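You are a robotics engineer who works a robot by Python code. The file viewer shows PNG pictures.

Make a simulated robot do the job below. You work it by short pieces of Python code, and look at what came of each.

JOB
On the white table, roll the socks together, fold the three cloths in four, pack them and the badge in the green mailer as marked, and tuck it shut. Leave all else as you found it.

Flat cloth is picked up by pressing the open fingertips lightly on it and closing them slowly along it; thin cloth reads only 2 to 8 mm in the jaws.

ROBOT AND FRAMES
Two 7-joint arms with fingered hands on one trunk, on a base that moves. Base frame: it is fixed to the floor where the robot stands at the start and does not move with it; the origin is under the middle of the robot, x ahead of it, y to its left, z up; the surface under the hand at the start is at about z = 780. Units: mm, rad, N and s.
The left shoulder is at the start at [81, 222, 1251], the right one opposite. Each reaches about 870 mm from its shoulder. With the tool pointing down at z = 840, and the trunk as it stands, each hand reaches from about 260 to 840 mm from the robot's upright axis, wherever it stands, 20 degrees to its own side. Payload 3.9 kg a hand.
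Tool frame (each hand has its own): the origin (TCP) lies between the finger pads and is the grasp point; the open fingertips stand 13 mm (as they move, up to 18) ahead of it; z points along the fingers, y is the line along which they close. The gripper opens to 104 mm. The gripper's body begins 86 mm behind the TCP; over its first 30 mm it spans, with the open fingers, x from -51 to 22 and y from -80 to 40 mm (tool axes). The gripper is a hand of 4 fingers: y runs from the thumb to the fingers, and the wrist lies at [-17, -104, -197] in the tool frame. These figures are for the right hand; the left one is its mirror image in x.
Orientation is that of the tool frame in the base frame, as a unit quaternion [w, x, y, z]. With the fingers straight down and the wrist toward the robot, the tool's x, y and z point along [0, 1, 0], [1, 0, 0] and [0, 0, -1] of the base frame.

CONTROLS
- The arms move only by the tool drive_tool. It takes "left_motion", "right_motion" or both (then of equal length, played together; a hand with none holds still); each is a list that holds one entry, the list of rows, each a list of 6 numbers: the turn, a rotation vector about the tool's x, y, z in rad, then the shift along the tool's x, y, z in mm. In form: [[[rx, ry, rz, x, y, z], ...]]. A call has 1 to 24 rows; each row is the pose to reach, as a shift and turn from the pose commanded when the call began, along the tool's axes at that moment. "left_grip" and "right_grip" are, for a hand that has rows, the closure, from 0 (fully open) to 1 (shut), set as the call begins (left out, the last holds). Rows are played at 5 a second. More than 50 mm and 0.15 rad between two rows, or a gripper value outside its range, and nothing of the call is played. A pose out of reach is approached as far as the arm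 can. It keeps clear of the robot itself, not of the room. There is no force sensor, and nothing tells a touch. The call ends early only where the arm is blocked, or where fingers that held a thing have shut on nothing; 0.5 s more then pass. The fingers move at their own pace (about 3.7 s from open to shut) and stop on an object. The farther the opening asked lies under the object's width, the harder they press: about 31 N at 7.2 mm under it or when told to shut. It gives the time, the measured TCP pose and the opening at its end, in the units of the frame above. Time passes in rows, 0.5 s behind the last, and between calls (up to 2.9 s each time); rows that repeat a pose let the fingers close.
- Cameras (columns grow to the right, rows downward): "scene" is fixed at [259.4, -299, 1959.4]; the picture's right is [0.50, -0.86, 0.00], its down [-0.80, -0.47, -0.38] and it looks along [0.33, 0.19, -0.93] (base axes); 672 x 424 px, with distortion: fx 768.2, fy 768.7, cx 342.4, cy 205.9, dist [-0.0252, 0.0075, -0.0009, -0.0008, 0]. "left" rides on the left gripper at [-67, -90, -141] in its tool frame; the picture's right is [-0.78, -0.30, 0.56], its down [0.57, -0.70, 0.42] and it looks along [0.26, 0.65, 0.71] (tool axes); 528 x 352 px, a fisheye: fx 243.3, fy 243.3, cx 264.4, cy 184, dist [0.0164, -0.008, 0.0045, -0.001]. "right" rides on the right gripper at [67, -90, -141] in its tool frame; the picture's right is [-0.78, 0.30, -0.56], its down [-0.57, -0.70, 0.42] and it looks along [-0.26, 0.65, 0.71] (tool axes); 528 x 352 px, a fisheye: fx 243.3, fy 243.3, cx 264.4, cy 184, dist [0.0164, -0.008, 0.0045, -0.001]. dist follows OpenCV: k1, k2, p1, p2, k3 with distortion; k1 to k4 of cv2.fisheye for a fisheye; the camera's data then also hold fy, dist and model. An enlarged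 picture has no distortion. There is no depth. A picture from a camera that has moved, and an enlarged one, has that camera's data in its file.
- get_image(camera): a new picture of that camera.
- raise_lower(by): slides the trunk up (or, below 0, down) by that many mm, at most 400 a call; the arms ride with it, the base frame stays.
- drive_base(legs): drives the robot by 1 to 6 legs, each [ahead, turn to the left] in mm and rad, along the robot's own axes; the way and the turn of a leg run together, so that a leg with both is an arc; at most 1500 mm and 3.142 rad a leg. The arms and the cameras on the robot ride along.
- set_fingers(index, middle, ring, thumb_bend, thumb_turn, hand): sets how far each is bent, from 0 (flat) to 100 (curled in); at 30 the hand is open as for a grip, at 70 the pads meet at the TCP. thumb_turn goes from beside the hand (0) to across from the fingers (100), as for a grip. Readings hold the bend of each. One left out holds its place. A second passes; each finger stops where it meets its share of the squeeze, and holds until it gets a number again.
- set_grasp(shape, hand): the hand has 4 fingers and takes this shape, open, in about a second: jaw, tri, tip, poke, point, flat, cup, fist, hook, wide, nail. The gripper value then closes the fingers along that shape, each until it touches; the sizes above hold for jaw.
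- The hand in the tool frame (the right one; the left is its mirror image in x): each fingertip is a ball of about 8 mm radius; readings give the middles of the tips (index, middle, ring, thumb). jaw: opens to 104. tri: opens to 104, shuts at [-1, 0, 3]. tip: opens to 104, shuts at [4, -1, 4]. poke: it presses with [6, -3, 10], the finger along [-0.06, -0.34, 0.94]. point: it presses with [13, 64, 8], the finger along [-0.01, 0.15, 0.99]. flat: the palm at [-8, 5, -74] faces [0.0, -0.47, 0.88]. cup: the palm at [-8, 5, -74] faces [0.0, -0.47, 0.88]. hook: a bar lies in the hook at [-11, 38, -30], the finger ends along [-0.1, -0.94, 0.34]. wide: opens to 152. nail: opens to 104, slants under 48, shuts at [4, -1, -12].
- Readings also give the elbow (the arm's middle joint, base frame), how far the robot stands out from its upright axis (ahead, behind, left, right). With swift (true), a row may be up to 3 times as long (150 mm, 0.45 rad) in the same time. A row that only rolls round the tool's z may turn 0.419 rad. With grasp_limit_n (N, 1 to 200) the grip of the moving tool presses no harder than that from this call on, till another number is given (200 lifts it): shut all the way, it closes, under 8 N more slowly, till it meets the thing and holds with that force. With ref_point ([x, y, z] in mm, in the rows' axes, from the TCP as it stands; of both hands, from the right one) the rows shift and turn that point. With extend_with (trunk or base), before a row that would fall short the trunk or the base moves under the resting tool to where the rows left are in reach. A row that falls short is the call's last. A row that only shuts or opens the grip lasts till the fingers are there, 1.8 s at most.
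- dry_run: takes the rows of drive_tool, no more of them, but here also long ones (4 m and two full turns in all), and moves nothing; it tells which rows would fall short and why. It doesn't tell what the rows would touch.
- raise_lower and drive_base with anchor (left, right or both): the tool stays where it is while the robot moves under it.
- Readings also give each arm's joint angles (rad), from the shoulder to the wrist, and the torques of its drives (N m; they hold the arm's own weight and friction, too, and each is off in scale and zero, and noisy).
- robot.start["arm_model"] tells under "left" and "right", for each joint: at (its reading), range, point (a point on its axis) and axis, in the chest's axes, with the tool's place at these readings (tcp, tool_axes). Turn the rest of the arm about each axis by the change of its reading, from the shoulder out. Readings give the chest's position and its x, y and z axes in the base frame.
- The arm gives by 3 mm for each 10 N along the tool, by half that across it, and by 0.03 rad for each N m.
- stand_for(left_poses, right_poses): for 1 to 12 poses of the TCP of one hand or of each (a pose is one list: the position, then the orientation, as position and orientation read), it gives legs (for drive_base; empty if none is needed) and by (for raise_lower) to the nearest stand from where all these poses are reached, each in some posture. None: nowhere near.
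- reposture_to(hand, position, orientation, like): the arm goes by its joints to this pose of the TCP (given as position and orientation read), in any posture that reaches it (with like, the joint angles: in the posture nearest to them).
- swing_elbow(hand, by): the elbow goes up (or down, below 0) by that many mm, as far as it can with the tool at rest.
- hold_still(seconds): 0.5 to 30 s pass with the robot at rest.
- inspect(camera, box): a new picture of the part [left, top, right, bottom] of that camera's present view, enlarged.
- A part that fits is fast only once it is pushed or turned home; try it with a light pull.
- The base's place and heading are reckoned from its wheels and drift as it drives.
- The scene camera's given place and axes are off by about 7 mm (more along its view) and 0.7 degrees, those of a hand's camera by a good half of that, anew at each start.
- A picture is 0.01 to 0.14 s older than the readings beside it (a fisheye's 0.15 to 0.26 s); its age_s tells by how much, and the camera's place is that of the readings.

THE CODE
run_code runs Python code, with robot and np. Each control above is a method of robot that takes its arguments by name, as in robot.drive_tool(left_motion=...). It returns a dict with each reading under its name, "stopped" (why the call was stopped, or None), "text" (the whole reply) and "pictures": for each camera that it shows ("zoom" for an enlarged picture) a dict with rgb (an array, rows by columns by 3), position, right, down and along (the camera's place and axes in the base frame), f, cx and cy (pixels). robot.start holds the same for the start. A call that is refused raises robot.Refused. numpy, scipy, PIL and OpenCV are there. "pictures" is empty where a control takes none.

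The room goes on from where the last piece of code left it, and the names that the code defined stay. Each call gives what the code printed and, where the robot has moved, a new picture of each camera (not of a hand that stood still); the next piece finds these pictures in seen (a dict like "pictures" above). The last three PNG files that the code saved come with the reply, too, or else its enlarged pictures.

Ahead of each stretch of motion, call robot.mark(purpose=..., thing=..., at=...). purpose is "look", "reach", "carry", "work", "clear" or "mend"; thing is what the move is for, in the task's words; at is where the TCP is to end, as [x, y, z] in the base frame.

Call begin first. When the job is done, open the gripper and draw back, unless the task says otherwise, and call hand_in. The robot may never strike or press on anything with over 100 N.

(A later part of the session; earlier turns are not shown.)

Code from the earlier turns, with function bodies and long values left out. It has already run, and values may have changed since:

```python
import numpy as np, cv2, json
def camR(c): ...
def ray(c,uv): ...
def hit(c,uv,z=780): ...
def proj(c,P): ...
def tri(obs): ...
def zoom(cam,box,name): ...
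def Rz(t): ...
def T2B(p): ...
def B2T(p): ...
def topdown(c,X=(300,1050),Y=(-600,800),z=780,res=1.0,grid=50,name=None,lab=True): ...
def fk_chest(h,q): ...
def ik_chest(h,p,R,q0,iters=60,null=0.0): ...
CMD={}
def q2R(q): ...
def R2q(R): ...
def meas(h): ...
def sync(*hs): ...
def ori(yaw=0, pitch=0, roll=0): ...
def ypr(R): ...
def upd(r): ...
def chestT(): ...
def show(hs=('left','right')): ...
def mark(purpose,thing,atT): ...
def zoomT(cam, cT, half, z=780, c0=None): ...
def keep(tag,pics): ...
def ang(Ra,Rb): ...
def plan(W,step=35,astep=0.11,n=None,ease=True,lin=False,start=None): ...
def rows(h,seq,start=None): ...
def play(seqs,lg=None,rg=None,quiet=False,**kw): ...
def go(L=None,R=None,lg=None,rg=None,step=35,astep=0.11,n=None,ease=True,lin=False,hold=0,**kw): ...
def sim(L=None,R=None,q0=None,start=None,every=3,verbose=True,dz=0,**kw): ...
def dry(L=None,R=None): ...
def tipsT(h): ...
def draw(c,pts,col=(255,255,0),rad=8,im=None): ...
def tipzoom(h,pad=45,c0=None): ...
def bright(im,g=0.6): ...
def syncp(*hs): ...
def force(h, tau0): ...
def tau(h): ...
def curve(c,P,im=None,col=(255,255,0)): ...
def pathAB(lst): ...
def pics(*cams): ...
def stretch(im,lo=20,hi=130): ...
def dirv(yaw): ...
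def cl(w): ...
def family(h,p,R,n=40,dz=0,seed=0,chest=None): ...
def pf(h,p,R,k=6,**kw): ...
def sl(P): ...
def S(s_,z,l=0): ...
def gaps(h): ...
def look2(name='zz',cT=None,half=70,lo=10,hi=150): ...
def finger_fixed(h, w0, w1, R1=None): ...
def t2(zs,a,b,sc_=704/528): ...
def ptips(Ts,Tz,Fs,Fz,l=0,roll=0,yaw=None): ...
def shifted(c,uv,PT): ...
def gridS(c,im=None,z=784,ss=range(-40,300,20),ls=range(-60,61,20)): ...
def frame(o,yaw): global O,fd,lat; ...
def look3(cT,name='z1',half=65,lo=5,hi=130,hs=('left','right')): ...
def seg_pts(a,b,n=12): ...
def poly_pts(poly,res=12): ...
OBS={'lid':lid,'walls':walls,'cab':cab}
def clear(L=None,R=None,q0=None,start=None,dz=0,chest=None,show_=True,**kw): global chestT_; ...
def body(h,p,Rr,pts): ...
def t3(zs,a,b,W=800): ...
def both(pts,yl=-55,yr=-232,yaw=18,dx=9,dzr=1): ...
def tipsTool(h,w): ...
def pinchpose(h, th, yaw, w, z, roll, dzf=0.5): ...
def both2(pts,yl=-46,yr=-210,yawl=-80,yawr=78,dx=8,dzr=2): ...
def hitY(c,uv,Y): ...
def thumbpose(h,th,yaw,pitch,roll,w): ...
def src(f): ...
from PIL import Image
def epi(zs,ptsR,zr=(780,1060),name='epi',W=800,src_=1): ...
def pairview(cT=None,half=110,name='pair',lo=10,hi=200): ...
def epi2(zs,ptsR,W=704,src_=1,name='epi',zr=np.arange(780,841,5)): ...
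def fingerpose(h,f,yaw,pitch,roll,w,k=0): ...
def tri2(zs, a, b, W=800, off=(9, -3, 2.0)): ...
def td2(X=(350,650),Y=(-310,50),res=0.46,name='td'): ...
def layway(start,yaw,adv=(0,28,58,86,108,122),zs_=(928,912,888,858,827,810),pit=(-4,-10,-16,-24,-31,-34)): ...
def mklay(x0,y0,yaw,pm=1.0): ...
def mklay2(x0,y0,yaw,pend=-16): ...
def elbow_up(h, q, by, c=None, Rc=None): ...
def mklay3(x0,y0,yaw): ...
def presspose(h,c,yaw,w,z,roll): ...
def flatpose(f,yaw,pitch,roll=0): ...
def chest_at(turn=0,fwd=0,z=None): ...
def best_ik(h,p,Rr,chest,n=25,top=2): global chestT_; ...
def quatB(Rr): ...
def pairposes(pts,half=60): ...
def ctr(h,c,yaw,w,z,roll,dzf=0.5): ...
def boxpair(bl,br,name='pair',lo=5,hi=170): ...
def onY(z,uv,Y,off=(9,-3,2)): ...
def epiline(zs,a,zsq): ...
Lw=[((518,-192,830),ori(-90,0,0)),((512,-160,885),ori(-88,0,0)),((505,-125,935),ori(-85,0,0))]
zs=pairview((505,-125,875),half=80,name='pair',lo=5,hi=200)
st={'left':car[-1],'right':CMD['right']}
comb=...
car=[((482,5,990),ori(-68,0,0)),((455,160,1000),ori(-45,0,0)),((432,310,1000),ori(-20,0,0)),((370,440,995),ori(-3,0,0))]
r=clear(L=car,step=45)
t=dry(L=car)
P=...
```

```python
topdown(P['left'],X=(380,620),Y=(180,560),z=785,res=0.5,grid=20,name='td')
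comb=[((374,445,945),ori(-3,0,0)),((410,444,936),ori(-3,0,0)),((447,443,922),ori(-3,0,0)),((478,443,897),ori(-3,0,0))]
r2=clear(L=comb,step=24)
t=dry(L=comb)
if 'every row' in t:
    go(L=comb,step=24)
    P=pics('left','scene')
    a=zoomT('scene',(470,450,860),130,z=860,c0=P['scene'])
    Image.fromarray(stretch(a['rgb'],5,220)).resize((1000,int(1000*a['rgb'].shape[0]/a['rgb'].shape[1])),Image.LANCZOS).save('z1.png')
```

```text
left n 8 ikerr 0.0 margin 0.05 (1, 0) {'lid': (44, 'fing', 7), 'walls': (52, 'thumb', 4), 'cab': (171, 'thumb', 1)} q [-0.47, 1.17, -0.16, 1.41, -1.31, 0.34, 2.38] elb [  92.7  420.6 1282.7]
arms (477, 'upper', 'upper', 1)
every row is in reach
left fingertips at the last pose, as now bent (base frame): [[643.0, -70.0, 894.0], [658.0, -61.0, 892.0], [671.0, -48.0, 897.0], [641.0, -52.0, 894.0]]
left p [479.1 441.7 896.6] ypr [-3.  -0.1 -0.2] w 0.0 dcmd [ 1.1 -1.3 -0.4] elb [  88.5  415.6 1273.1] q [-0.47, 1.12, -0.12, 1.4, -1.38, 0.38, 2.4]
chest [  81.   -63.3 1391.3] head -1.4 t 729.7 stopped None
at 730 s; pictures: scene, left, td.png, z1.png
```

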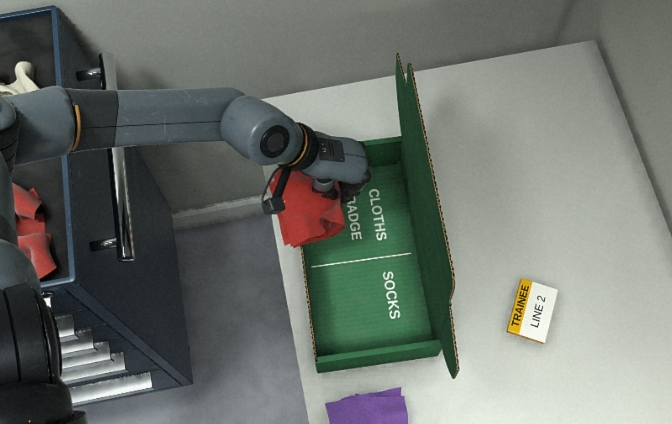

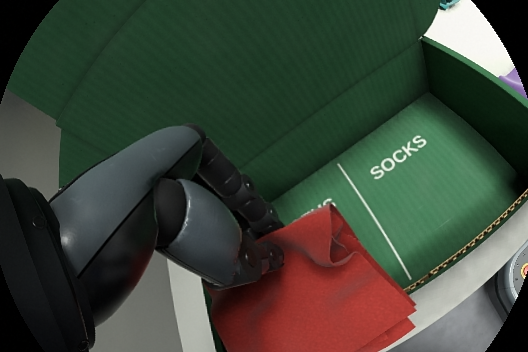

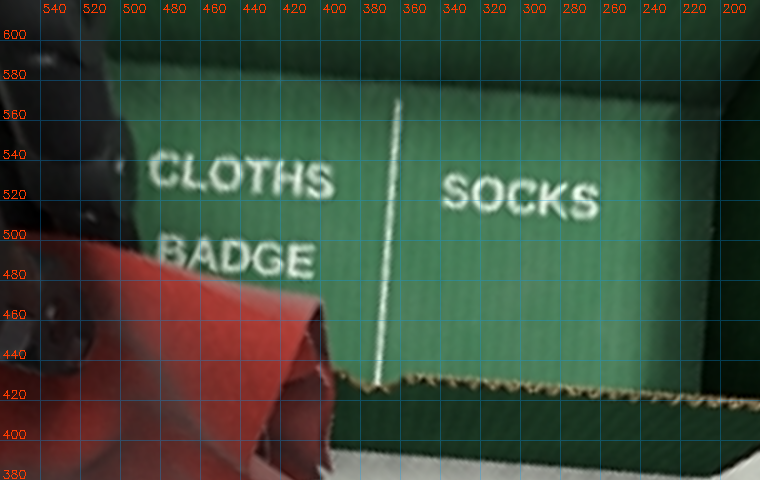

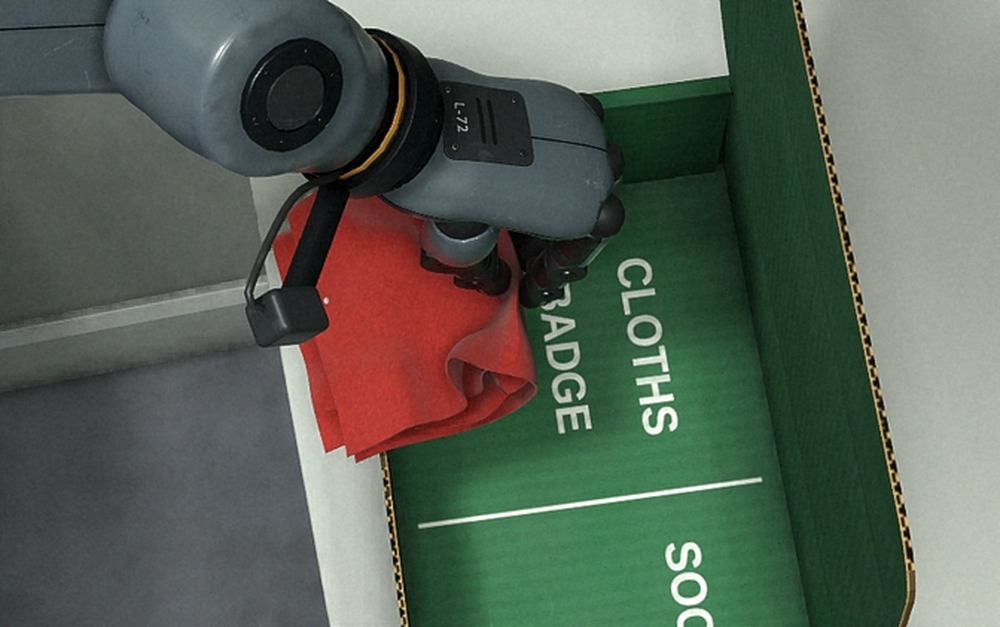

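```python
sc=1000/a['rgb'].shape[1]
for uv,z in [((327,452),862),((357,461),862),((535,392),905),((275,238),862),((290,208),862),((420,526),785),((762,480),785),((729,92),862)]:
    print(uv,B2T(hit(a,np.array(uv)/sc,z)).round(1))
P=pics('left')
topdown(P['left'],X=(340,560),Y=(320,580),z=866,res=0.3,grid=20,name='td')
```

```text
(327, 452) [385.8 392.4 862. ]
(357, 461) [398.  385.7 862. ]
(535, 392) [477.3 386.3 905. ]
(275, 238) [379.8 498.1 862. ]
(290, 208) [388.8 511.6 862. ]
(420, 526) [421.3 375.9 785. ]
(762, 480) [582. 367. 785.]
(729, 92) [597.9 530.4 862. ]
at 730 s; pictures: td.png
```

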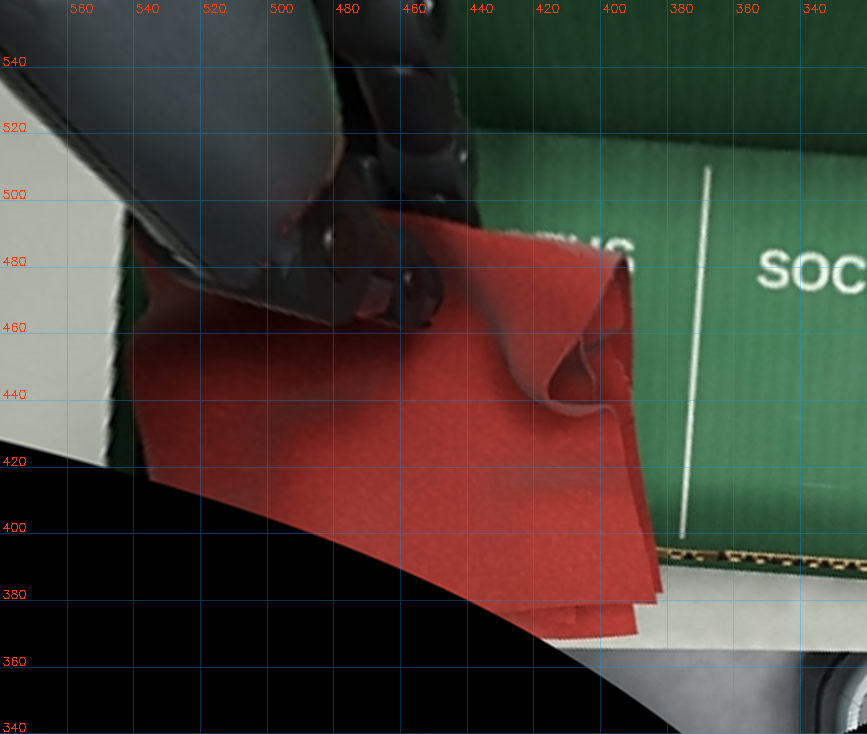

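```python
comb2=[((505,445,876),ori(-3,1,0)),((520,446,848),ori(-3,3,0)),((526,446,822),ori(-3,4,0)),((528,446,808),ori(-3,4,0))]
r2=clear(L=comb2,step=20)
go(L=comb2,step=20)
def scz(c=(480,440,820),half=130,name='z1',lo=5,hi=220,W=1000):
    c0=pics('scene')['scene']; a=zoomT('scene',c,half,z=c[2],c0=c0)
    Image.fromarray(stretch(a['rgb'],lo,hi)).resize((W,int(W*a['rgb'].shape[0]/a['rgb'].shape[1])),Image.LANCZOS).save(name+'.png'); return a
a=scz()
```

```text
left n 7 ikerr 0.0 margin 0.62 (7, 0) {'lid': (4, 'fing', 6), 'walls': (6, 'fing', 6), 'cab': (117, 'elbow', 6)} q [-0.16, 0.76, -0.12, 0.96, -1.27, 0.42, 1.9] elb [ 143.8  354.7 1177.8]
arms (470, 'upper', 'upper', 6)
left p [529.9 443.9 809.1] ypr [-3.2  3.9 -0. ] w 0.0 dcmd [ 1.9 -2.1  1.1] elb [ 145.1  357.4 1180.1] q [-0.16, 0.77, -0.13, 0.96, -1.26, 0.41, 1.9]
chest [  81.   -64.2 1391.5] head -1.4 t 731.6 stopped None
at 732 s; pictures: scene, left, z1.png
```

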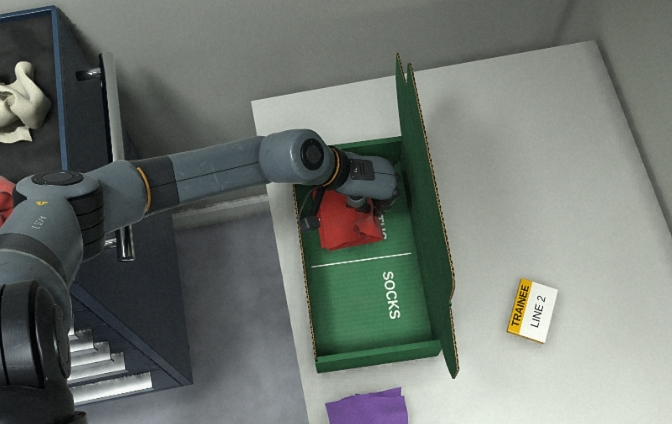

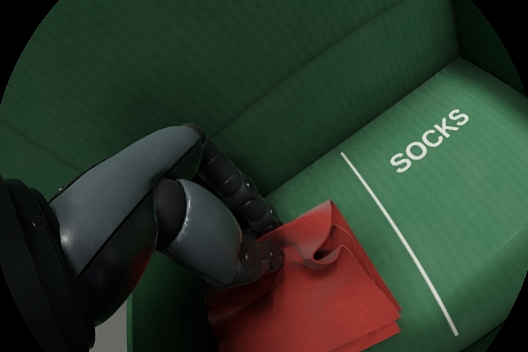

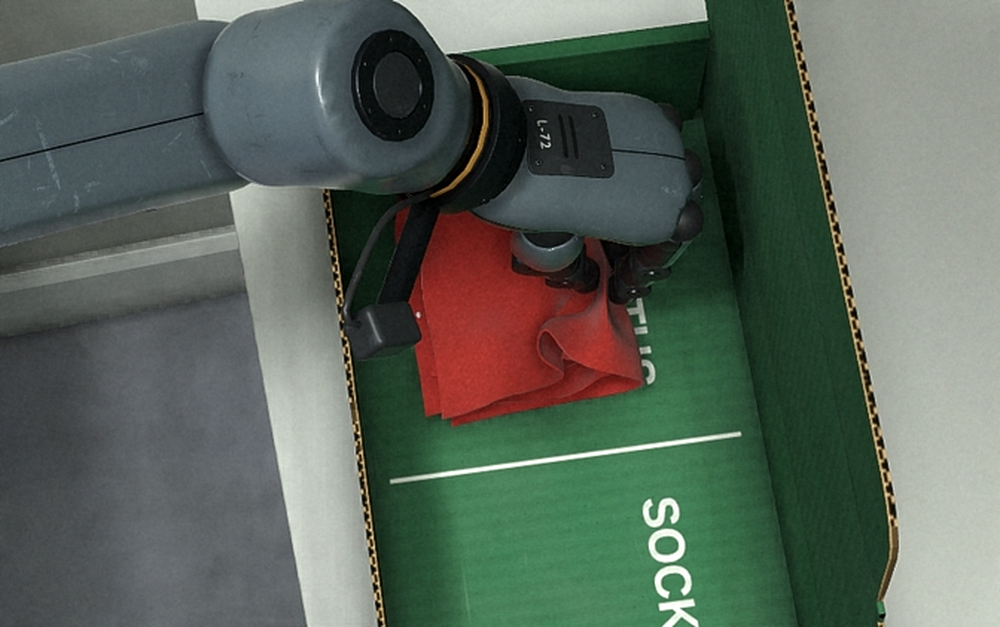

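```python
a=scz((540,440,850),60,W=1100)
print(B2T(np.array(a['position'])))
tp=tipsT('left'); print(tp.round(1))
sc=1100/a['rgb'].shape[1]
print((proj(a,T2B(tp+[10,8,0]))*sc).round())
print((proj(a,T2B(np.array([[595,y,z] for y in(420,480) for z in (785,862,894)])))*sc).round())
p,Rr=meas('left')
print((proj(a,T2B(np.array([p+Rr@np.array(v)+[10,8,0] for v in([-9,42,-86],[-9,42,-45],[11,42,-86],[11,42,-45],[32,42,-86])])))*sc).round())
```

```text
[ 395.8   -3.7 1959.4]
[[530.  436.9 806.9]
 [532.8 454.5 804.2]
 [531.9 473.  809.1]
 [514.7 446.9 805.2]]
[[536. 405.]
 [530. 327.]
 [508. 233.]
 [448. 377.]]
[[832. 512.]
 [866. 362.]
 [882. 295.]
 [763. 238.]
 [793.  75.]
 [807.   1.]]
[[752. 202.]
 [751. 288.]
 [734. 103.]
 [733. 192.]
 [714.  -0.]]
at 732 s; pictures: z1.png
```

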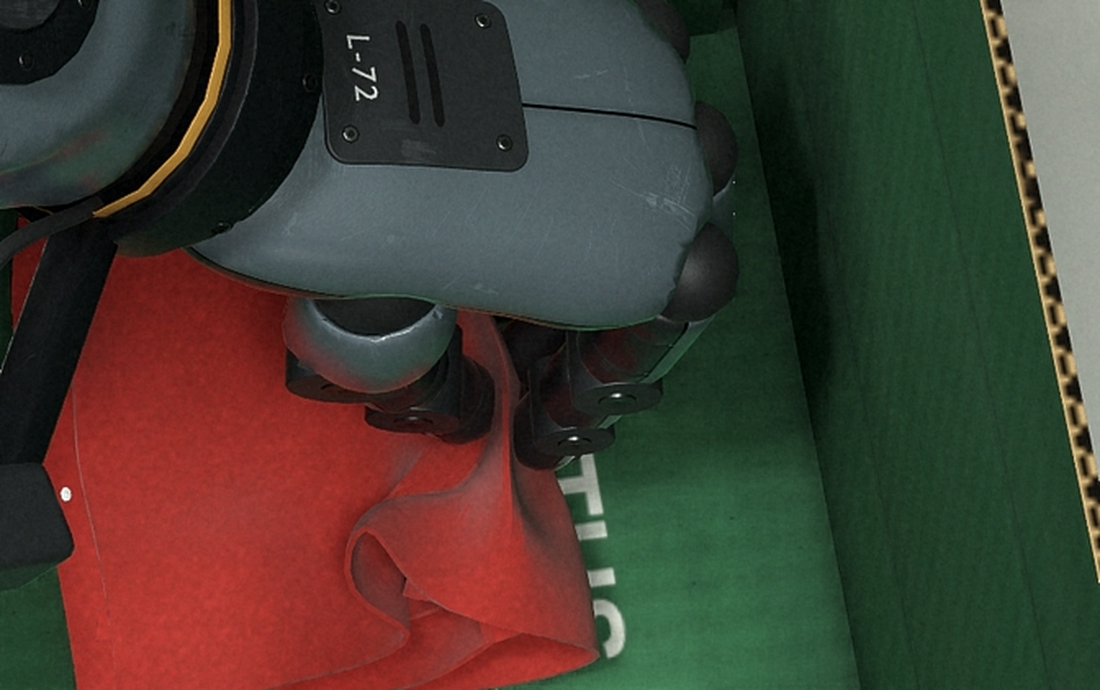

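```python
tl=tipsT('left')[3]-(meas('left')[0]-CMD['left'][0]); print(tl)
Lw=[thumbpose('left',(tl[0]+a_,tl[1],z),-3,p,0,22) for a_,z,p in[(-2,805,9),(8,803,12),(17,803,14),(17,820,14)]]
out_=[((515,440,875),ori(-5,10,0)),((470,400,945),ori(-14,5,0))]
r=clear(L=Lw+out_,step=14)
mark('clear','red cloth',out_[-1][0])
go(L=[Lw[0]],n=1,hold=4,lg=cl(22),quiet=True)
go(L=Lw[1:],step=12,quiet=True)
go(L=out_)
a=scz((490,440,800),110)
```

```text
[512.8 448.9 804.1]
left n 16 ikerr 0.0 margin 0.51 (1, 15) {'lid': (-5, 'fing', 2), 'walls': (-1, 'fing', 2), 'cab': (93, 'elbow', 1)} q [-0.64, 1.1, 0.05, 1.6, -1.26, 0.43, 2.14] elb [  53.2  409.9 1286.7]
arms (459, 'upper', 'upper', 2)
left p [470.5 398.3 944.9] ypr [-13.9   5.1  -0.2] w 22.7 dcmd [ 0.5 -1.7 -0.1] elb [  52.8  409.8 1285.9] q [-0.65, 1.1, 0.04, 1.61, -1.26, 0.42, 2.15]
chest [  81.1  -63.5 1392. ] head -1.4 t 735.7 stopped None
at 736 s; pictures: scene, left, z1.png
```

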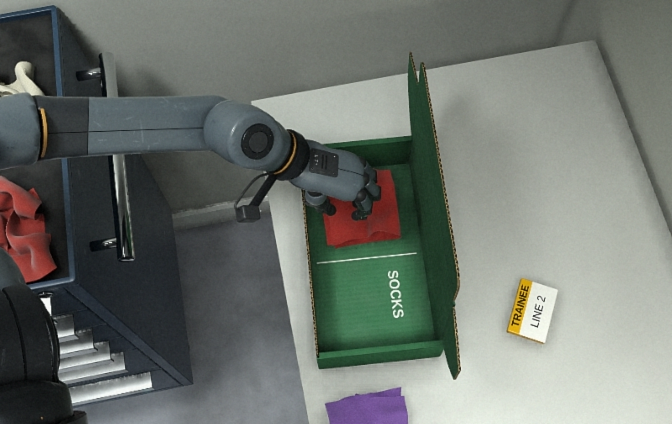

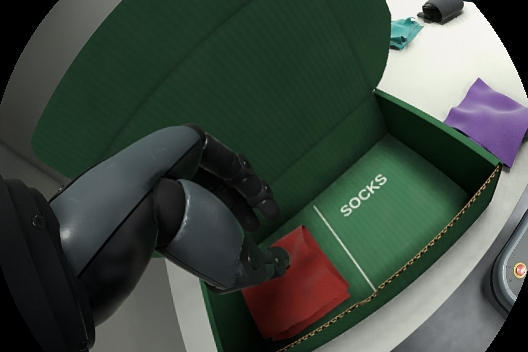

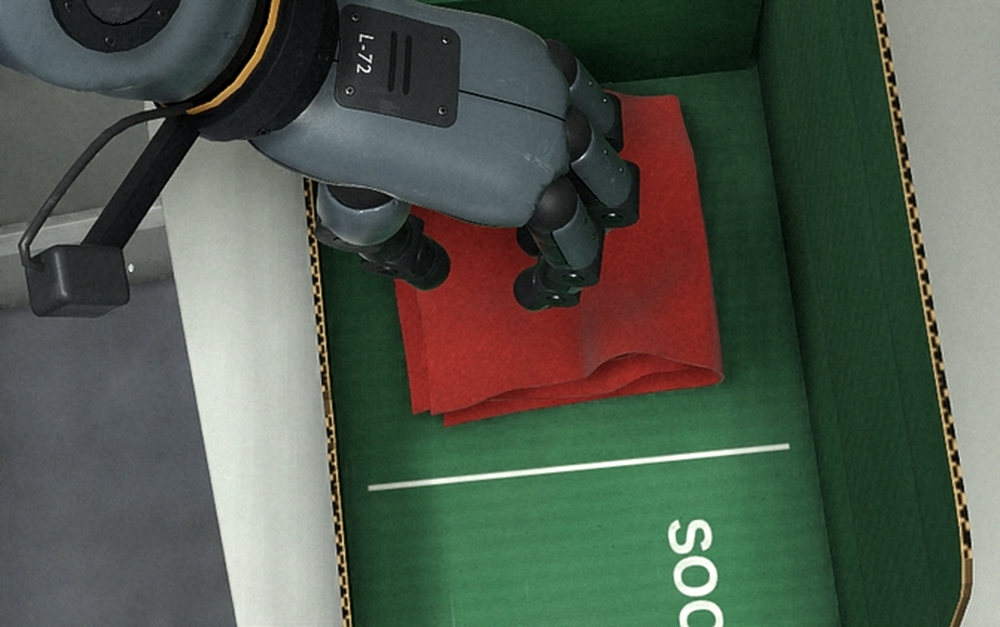

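```python
P=pics('scene','left')
topdown(P['scene'],X=(360,680),Y=(140,620),z=862,res=0.4,grid=20,name='sc')
topdown(P['left'],X=(340,660),Y=(0,560),z=862,res=0.45,grid=20,name='td')
for k in ('lid','walls'): print(k,OBS[k].shape,OBS[k].min(0).round(),OBS[k].max(0).round())
```

```text
lid (464, 3) [546. 130. 862.] [ 585.  602. 1122.]
walls (86, 3) [384. 199. 862.] [584. 541. 862.]
at 736 s; pictures: sc.png, td.png
```

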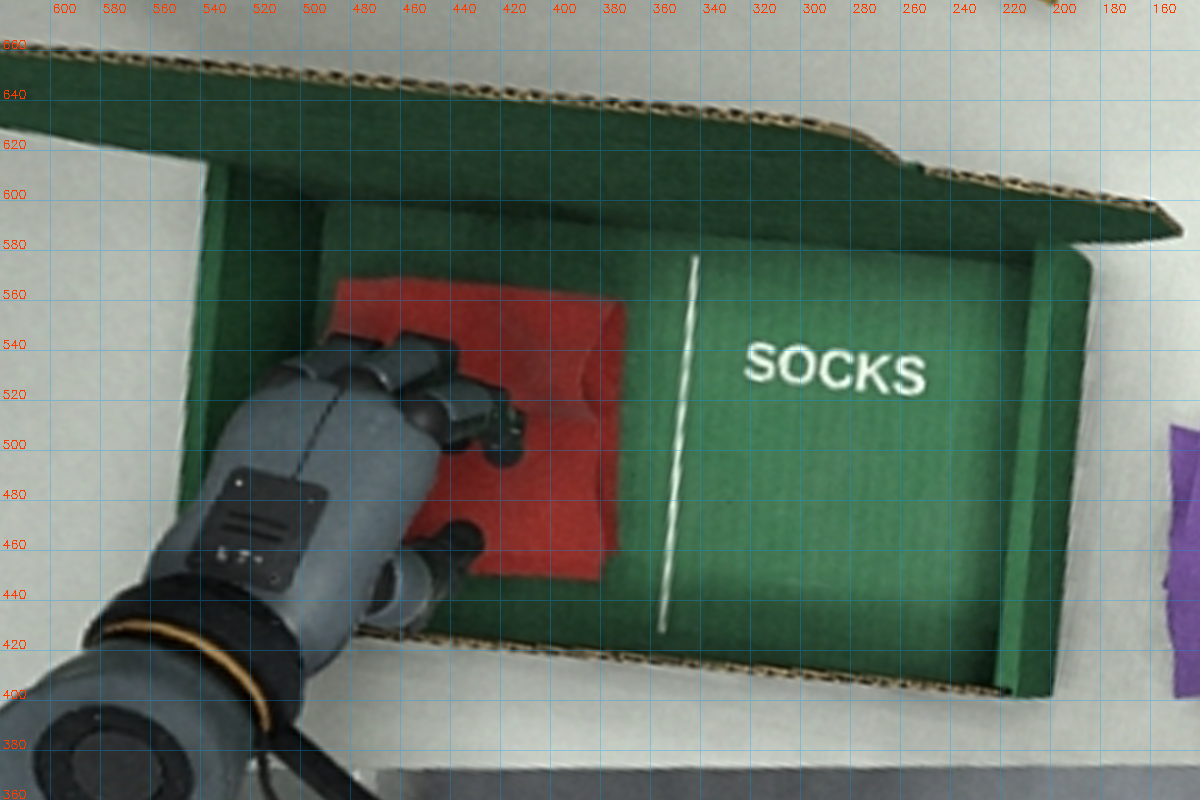

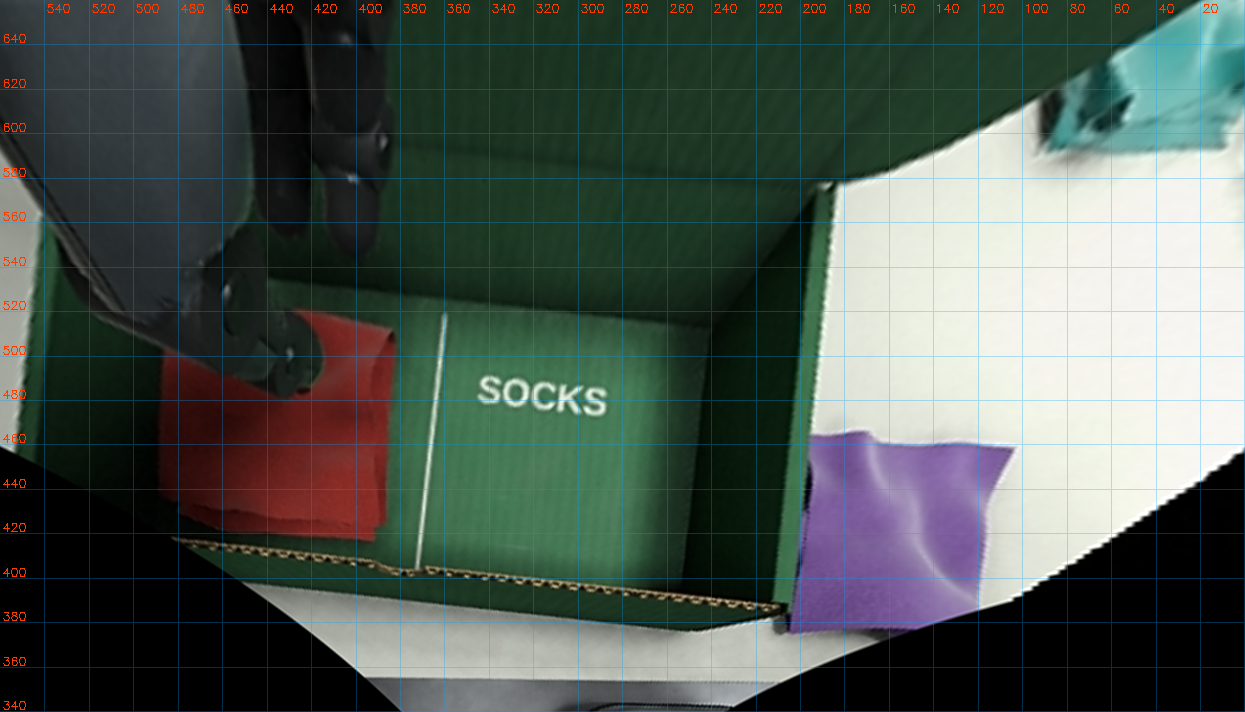

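```python
def moveOBS(piv,deg,sh):
    for k in ('lid','walls'):
        OBS[k]=(OBS[k]-[piv[0],piv[1],0])@Rz(np.radians(deg)).T+[piv[0]+sh[0],piv[1]+sh[1],0]
moveOBS((384,205),-2.7,(2,1))
pL=pinchpose('left',(444,78),-90,40,787.0,0,-0.6)
Lw=[((447,250,955),ori(-45,2,0)),((440,95,900),ori(-80,0,0)),(pL[0]+[0,0,48],pL[1])]
r=clear(L=Lw+[pL],step=45)
t=dry(L=Lw)
mark('reach','purple cloth',pL[0])
if 'every row' in t:
    go(L=Lw,lg=cl(40),step=45)
    td2(X=(340,560),Y=(-20,220),res=0.32,name='td')
    zs=pairview((445,60,795),half=65,name='pair',lo=5,hi=200)
```

```text
left n 15 ikerr 0.2 margin 0.49 (1, 1) {'lid': (35, 'wrist', 13), 'walls': (55, 'wrist', 14), 'cab': (164, 'elbow', 14)} q [0.1, 0.67, -0.76, 1.3, -1.66, 0.82, 1.55] elb [ 212.2  318.2 1155.9]
arms (313, 'fing', 'fing', 12)
every row is in reach
left fingertips at the last pose, as now bent (base frame): [[312.0, -307.0, 836.0], [324.0, -322.0, 836.0], [338.0, -336.0, 839.0], [345.0, -288.0, 836.0]]
left p [443.9  48.4 839.3] ypr [-90.1   0.3  -0.1] w 39.6 dcmd [-0.1 -1.2  0.9] elb [ 211.3  343.2 1173.1] q [0.1, 0.77, -0.75, 1.5, -1.7, 0.87, 1.71]
chest [  80.8  -63.3 1391.2] head -1.4 t 739.0 stopped None
at 739 s; pictures: scene, left, td.png, pair.png
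```

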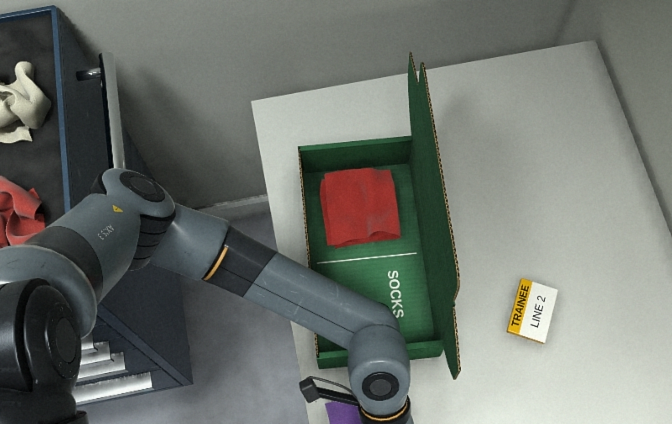

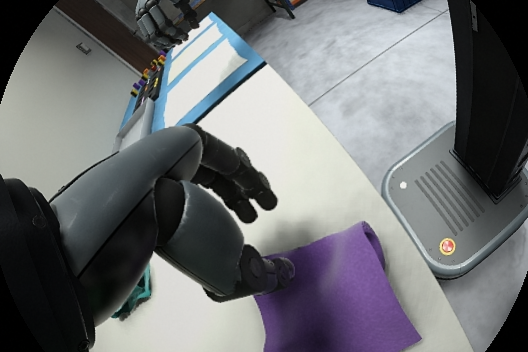

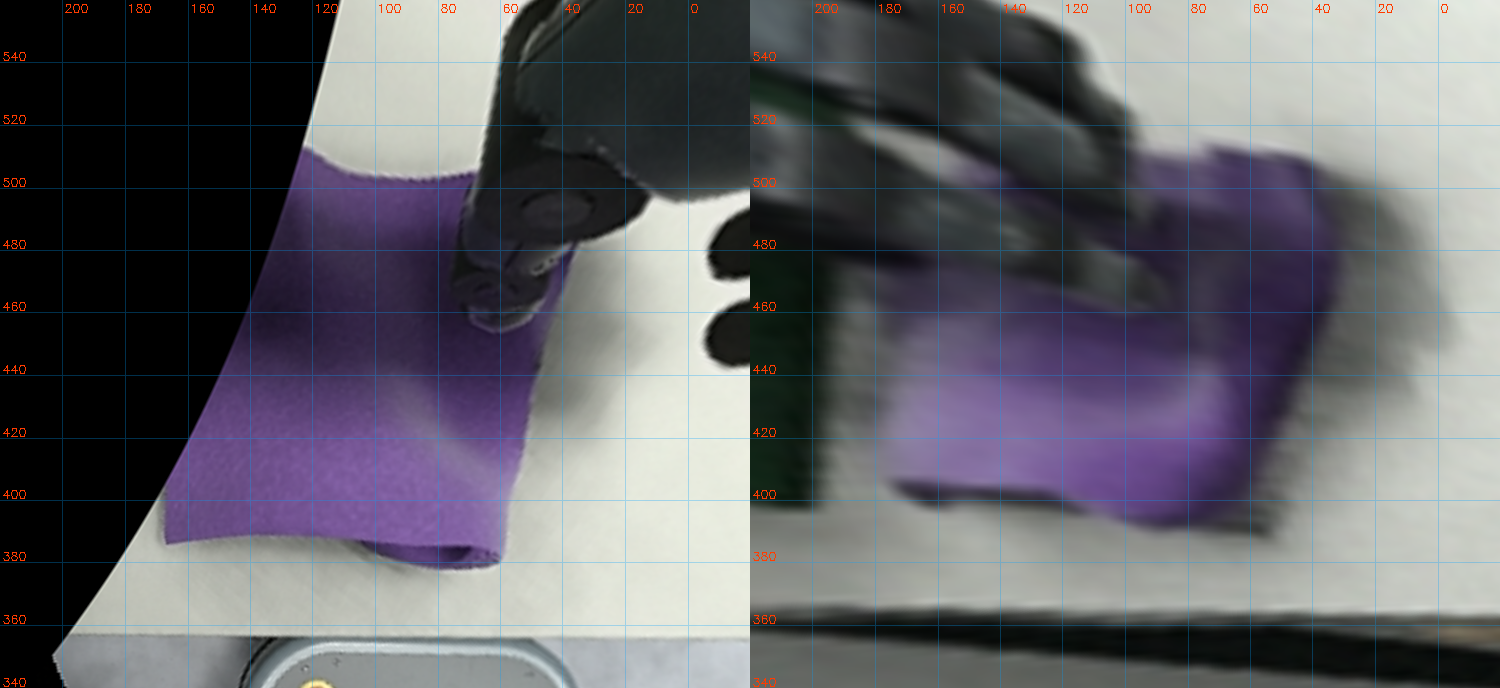

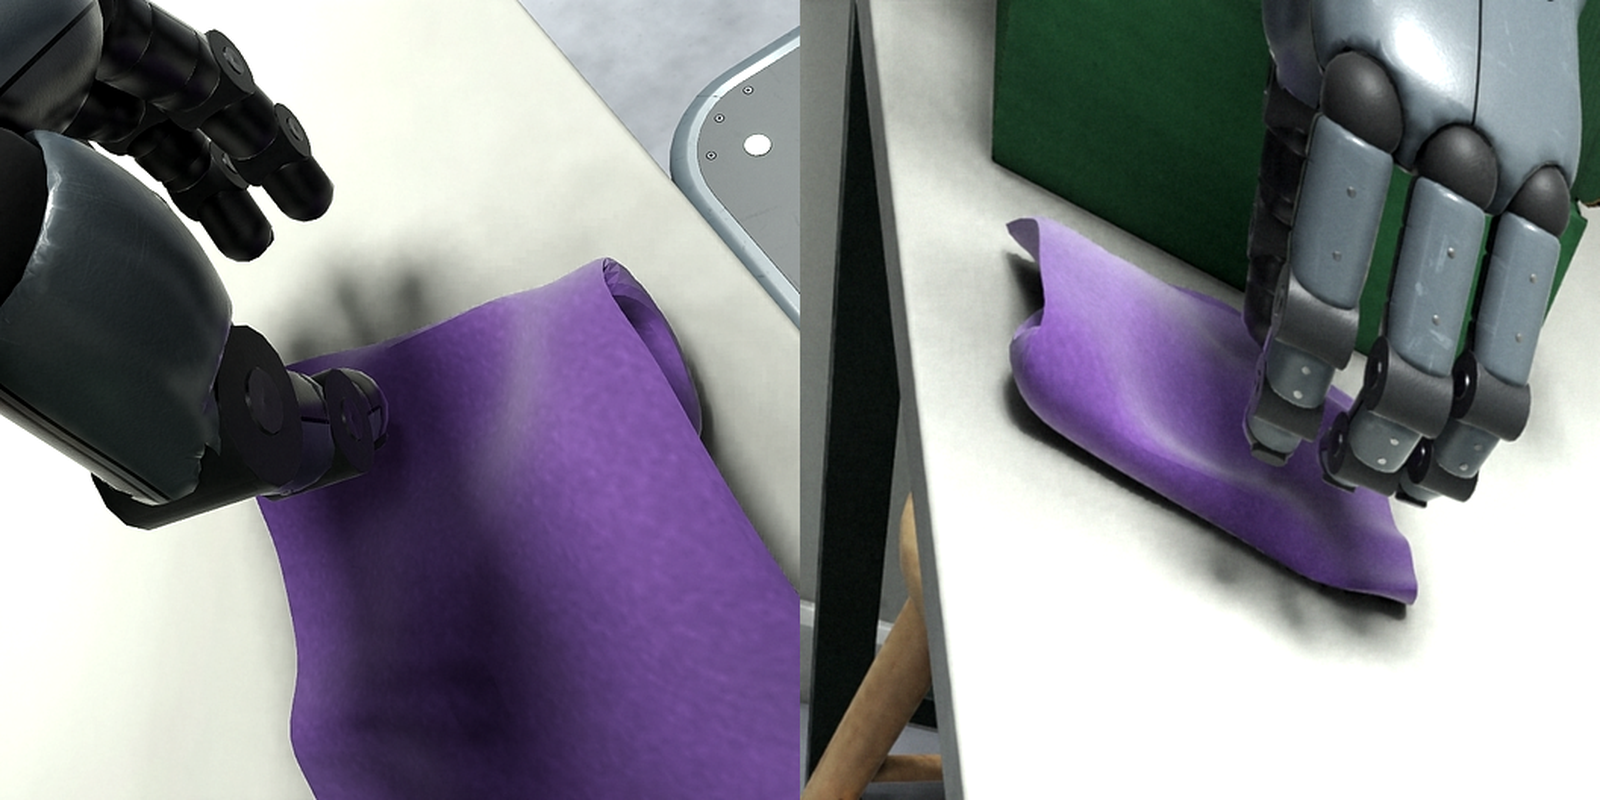

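```python
pL=pinchpose('left',(444,85),-95,40,787.0,0,-1.0)
go(L=[pL],n=3)
print(tipsT('left').round(1))
zs=pairview((445,60,795),half=55,name='pair',lo=5,hi=200)
```

```text
left p [442.2  54.9 794.4] ypr [-95.1   0.2  -0.2] w 40.1 dcmd [ 0.6 -1.8  4.2] elb [ 219.6  321.  1159. ] q [0.13, 0.68, -0.78, 1.3, -1.65, 0.88, 1.49]
chest [  79.8  -63.9 1391.1] head -1.4 t 740.1 stopped None
[[431.3  29.4 790.5]
 [450.8  25.2 791. ]
 [471.2  26.1 794.1]
 [444.3  83.2 791.9]]
at 740 s; pictures: scene, left, pair.png
```

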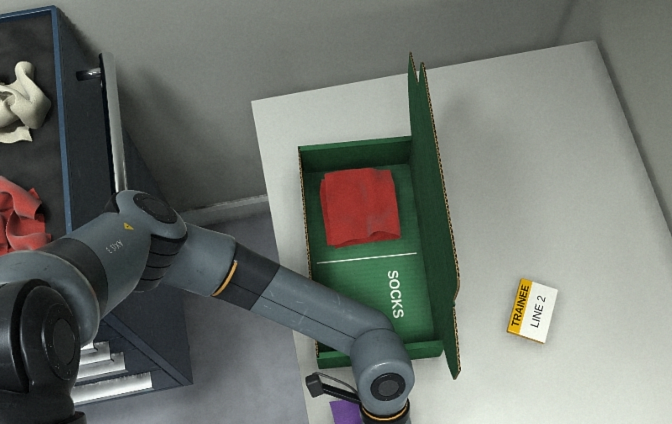

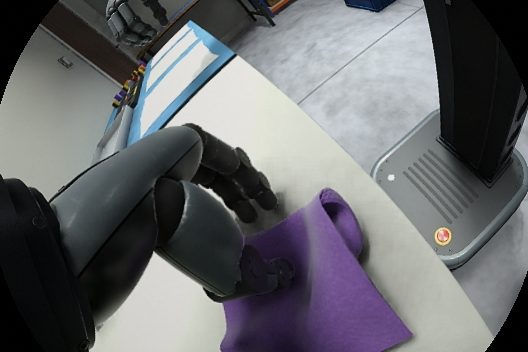

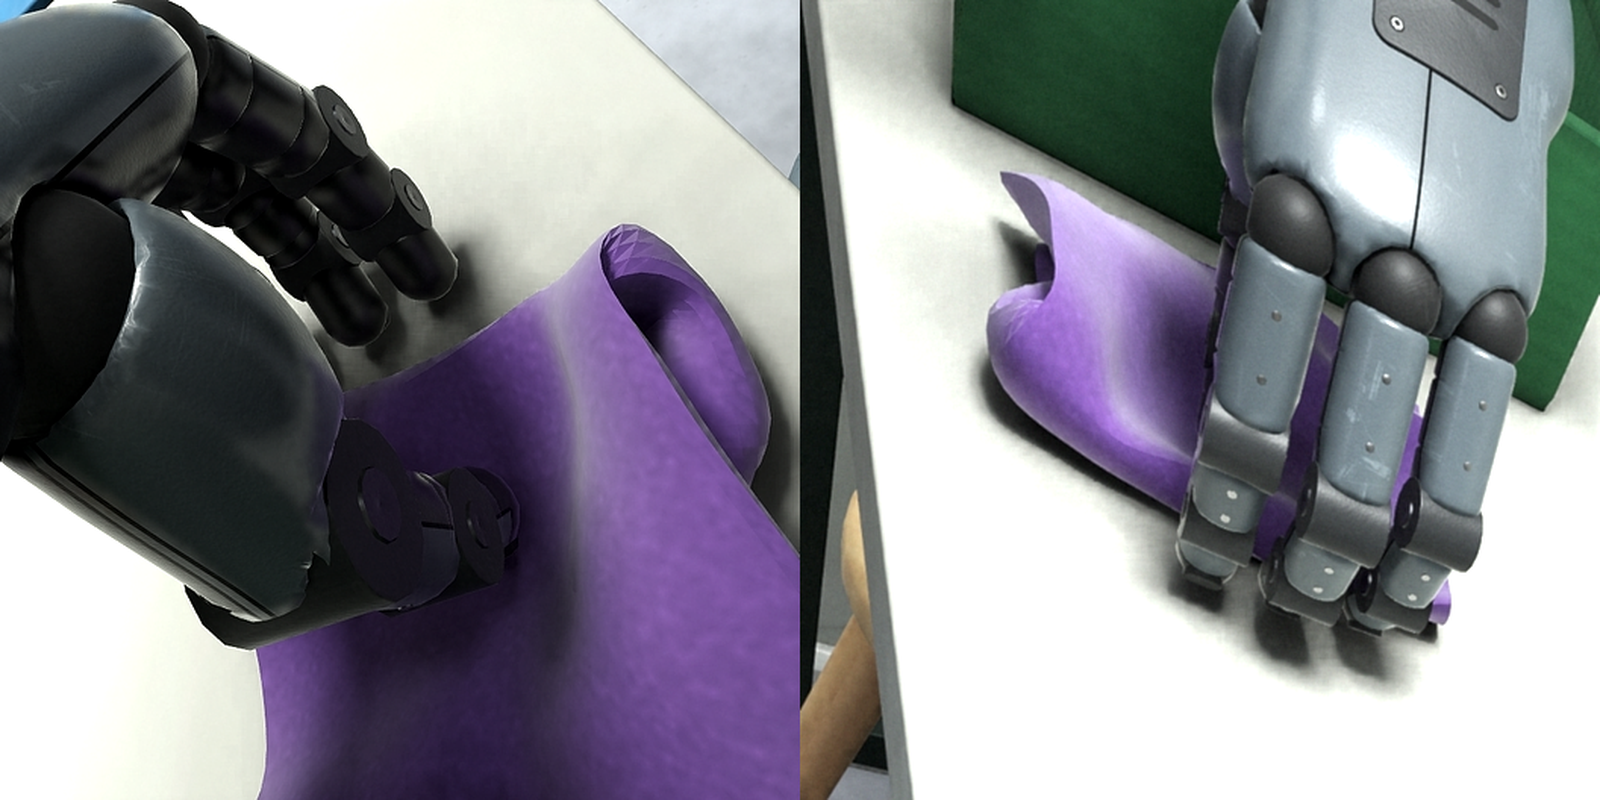

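```python
pL2=(pL[0]+[0,4,0],pL[1])
go(L=[pL2],n=3,hold=4,lg=1.0,grasp_limit_n=14)
print(gaps('left'))
zs=pairview((445,60,800),half=55,name='pair',lo=5,hi=200)
```

```text
left p [442.6  58.5 794.5] ypr [-95.1  -0.1   0.1] w 5.9 dcmd [ 1.1 -2.2  4.3] elb [ 218.7  323.1 1160. ] q [0.13, 0.69, -0.78, 1.3, -1.64, 0.88, 1.48]
chest [  80.2  -63.9 1391. ] head -1.4 t 742.1 stopped None
[11.4 14.5 19.8]
at 743 s; pictures: scene, left, pair.png
```

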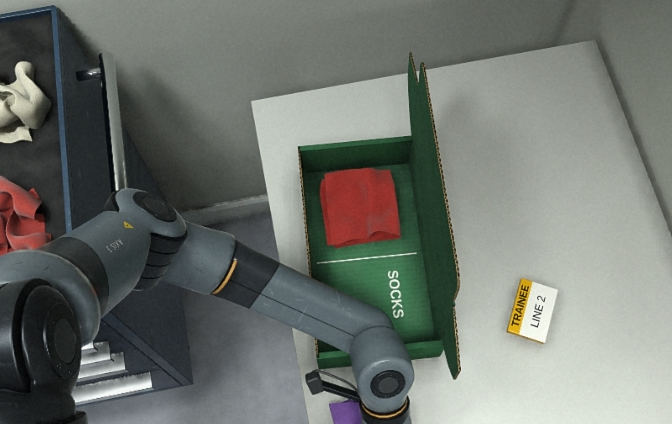

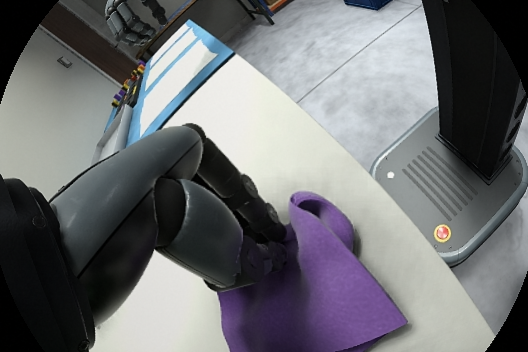

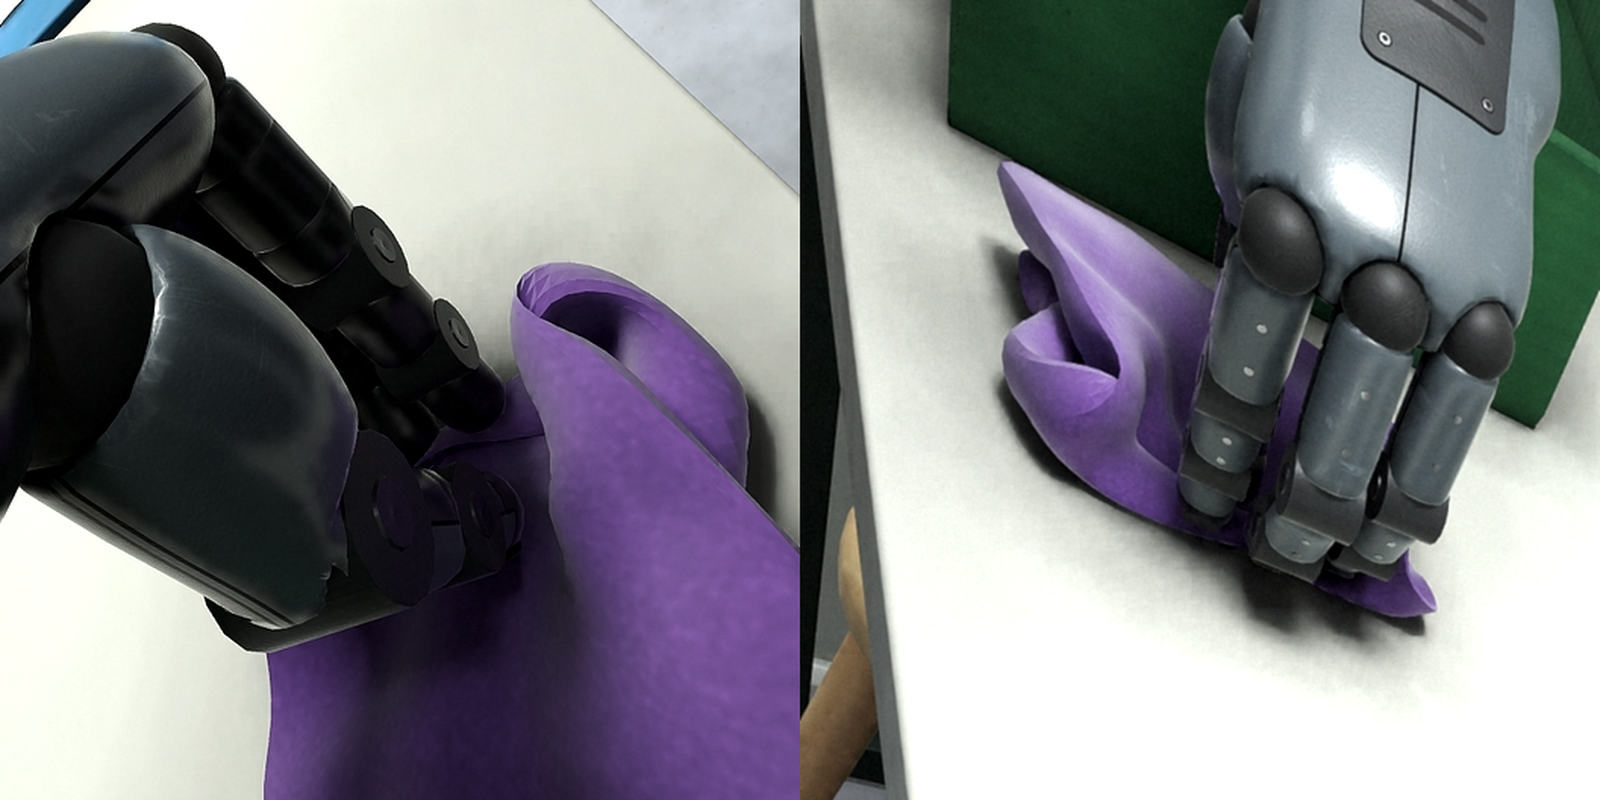

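```python
mark('carry','purple cloth',(525,447,820))
go(L=[pL2,(pL2[0]+[0,3,12],pL2[1]),(pL2[0]+[0,10,40],ori(-93,0,0))],n=5,ease=False,lin=True)
print(gaps('left'))
zs=pairview((445,70,820),half=70,name='pair',lo=5,hi=200)
```

```text
left p [440.9  70.1 831.4] ypr [-93.2  -0.    0.1] w 0.0 dcmd [-0.7 -0.6  1.2] elb [ 207.4  346.4 1175.1] q [0.08, 0.78, -0.73, 1.46, -1.66, 0.9, 1.59]
chest [  80.8  -63.3 1391.2] head -1.4 t 744.2 stopped None
[-3.7 -4.2 13.8]
at 744 s; pictures: scene, left, pair.png
```

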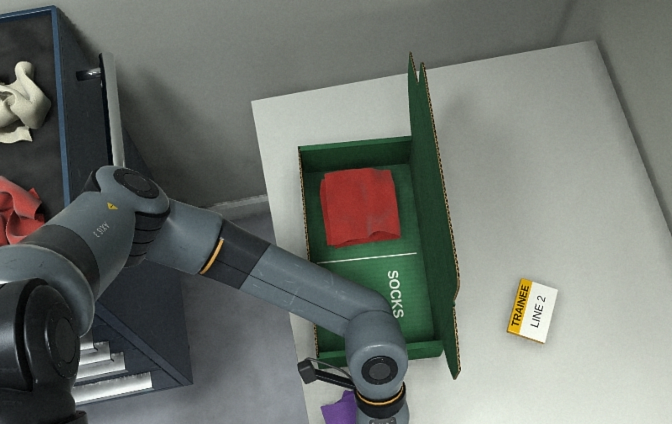

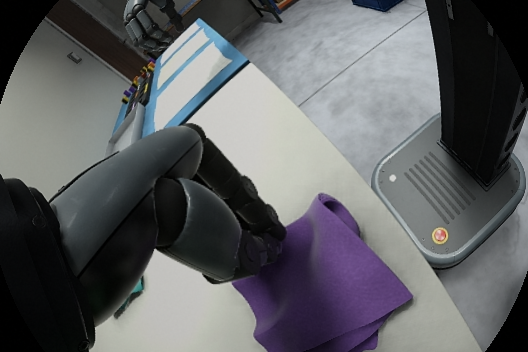

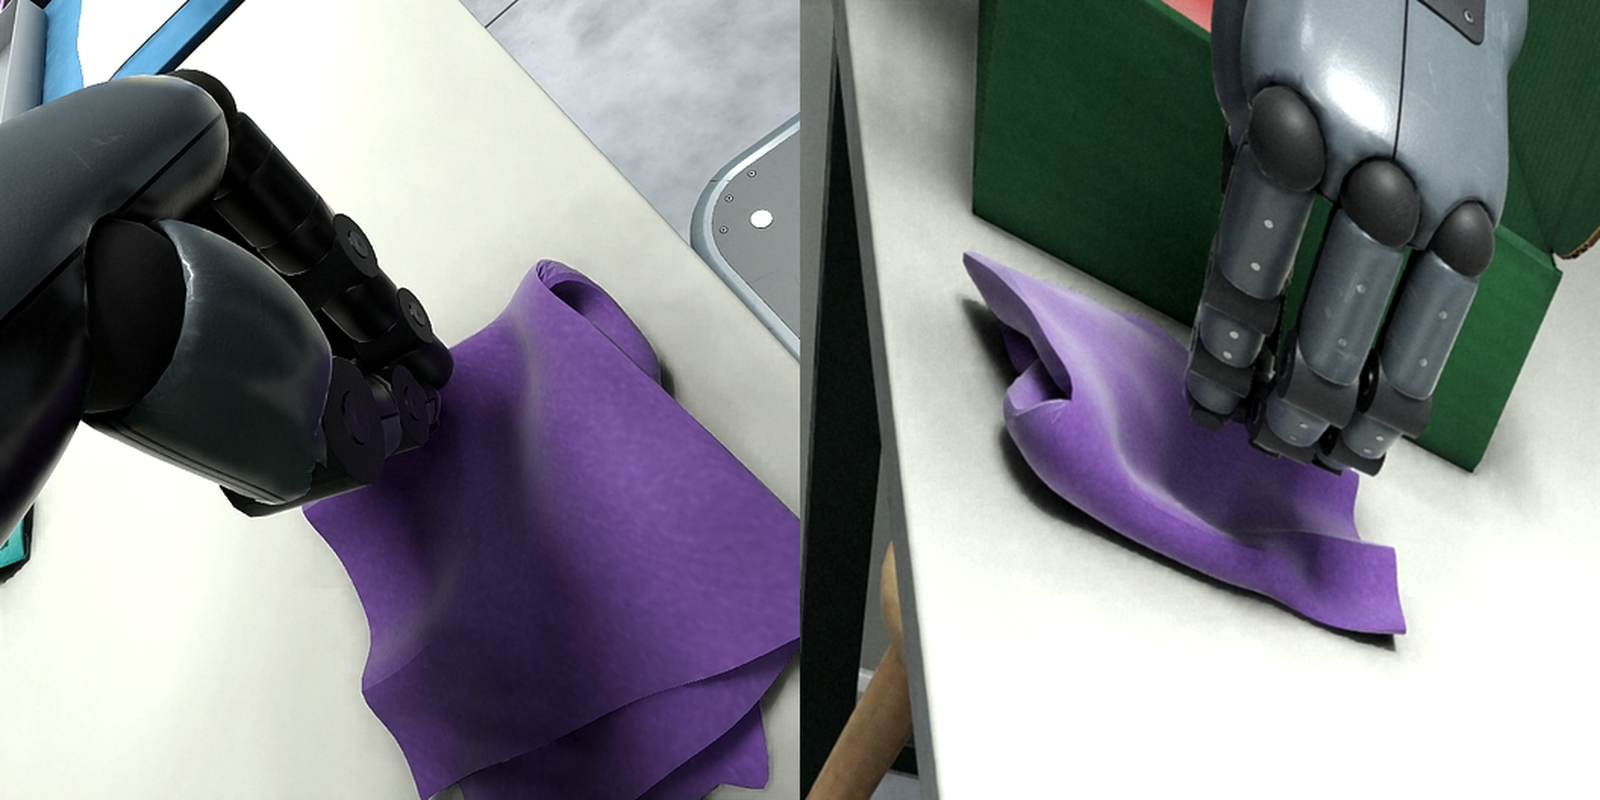

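```python
P=pics('left','scene')
a=topdown(P['left'],X=(340,560),Y=(0,220),z=790,res=0.32,grid=20); b=topdown(P['scene'],X=(340,560),Y=(0,220),z=790,res=0.32,grid=20)
Image.fromarray(np.hstack([stretch(a,5,200),b])).save('td.png')
z=robot.inspect(camera='left',box=[215,165,435,352])['pictures']['zoom']
Image.fromarray(stretch(z['rgb'],5,170)).resize((1000,int(1000*z['rgb'].shape[0]/z['rgb'].shape[1])),Image.LANCZOS).save('z1.png')
```

```text
at 744 s; pictures: td.png, z1.png
```

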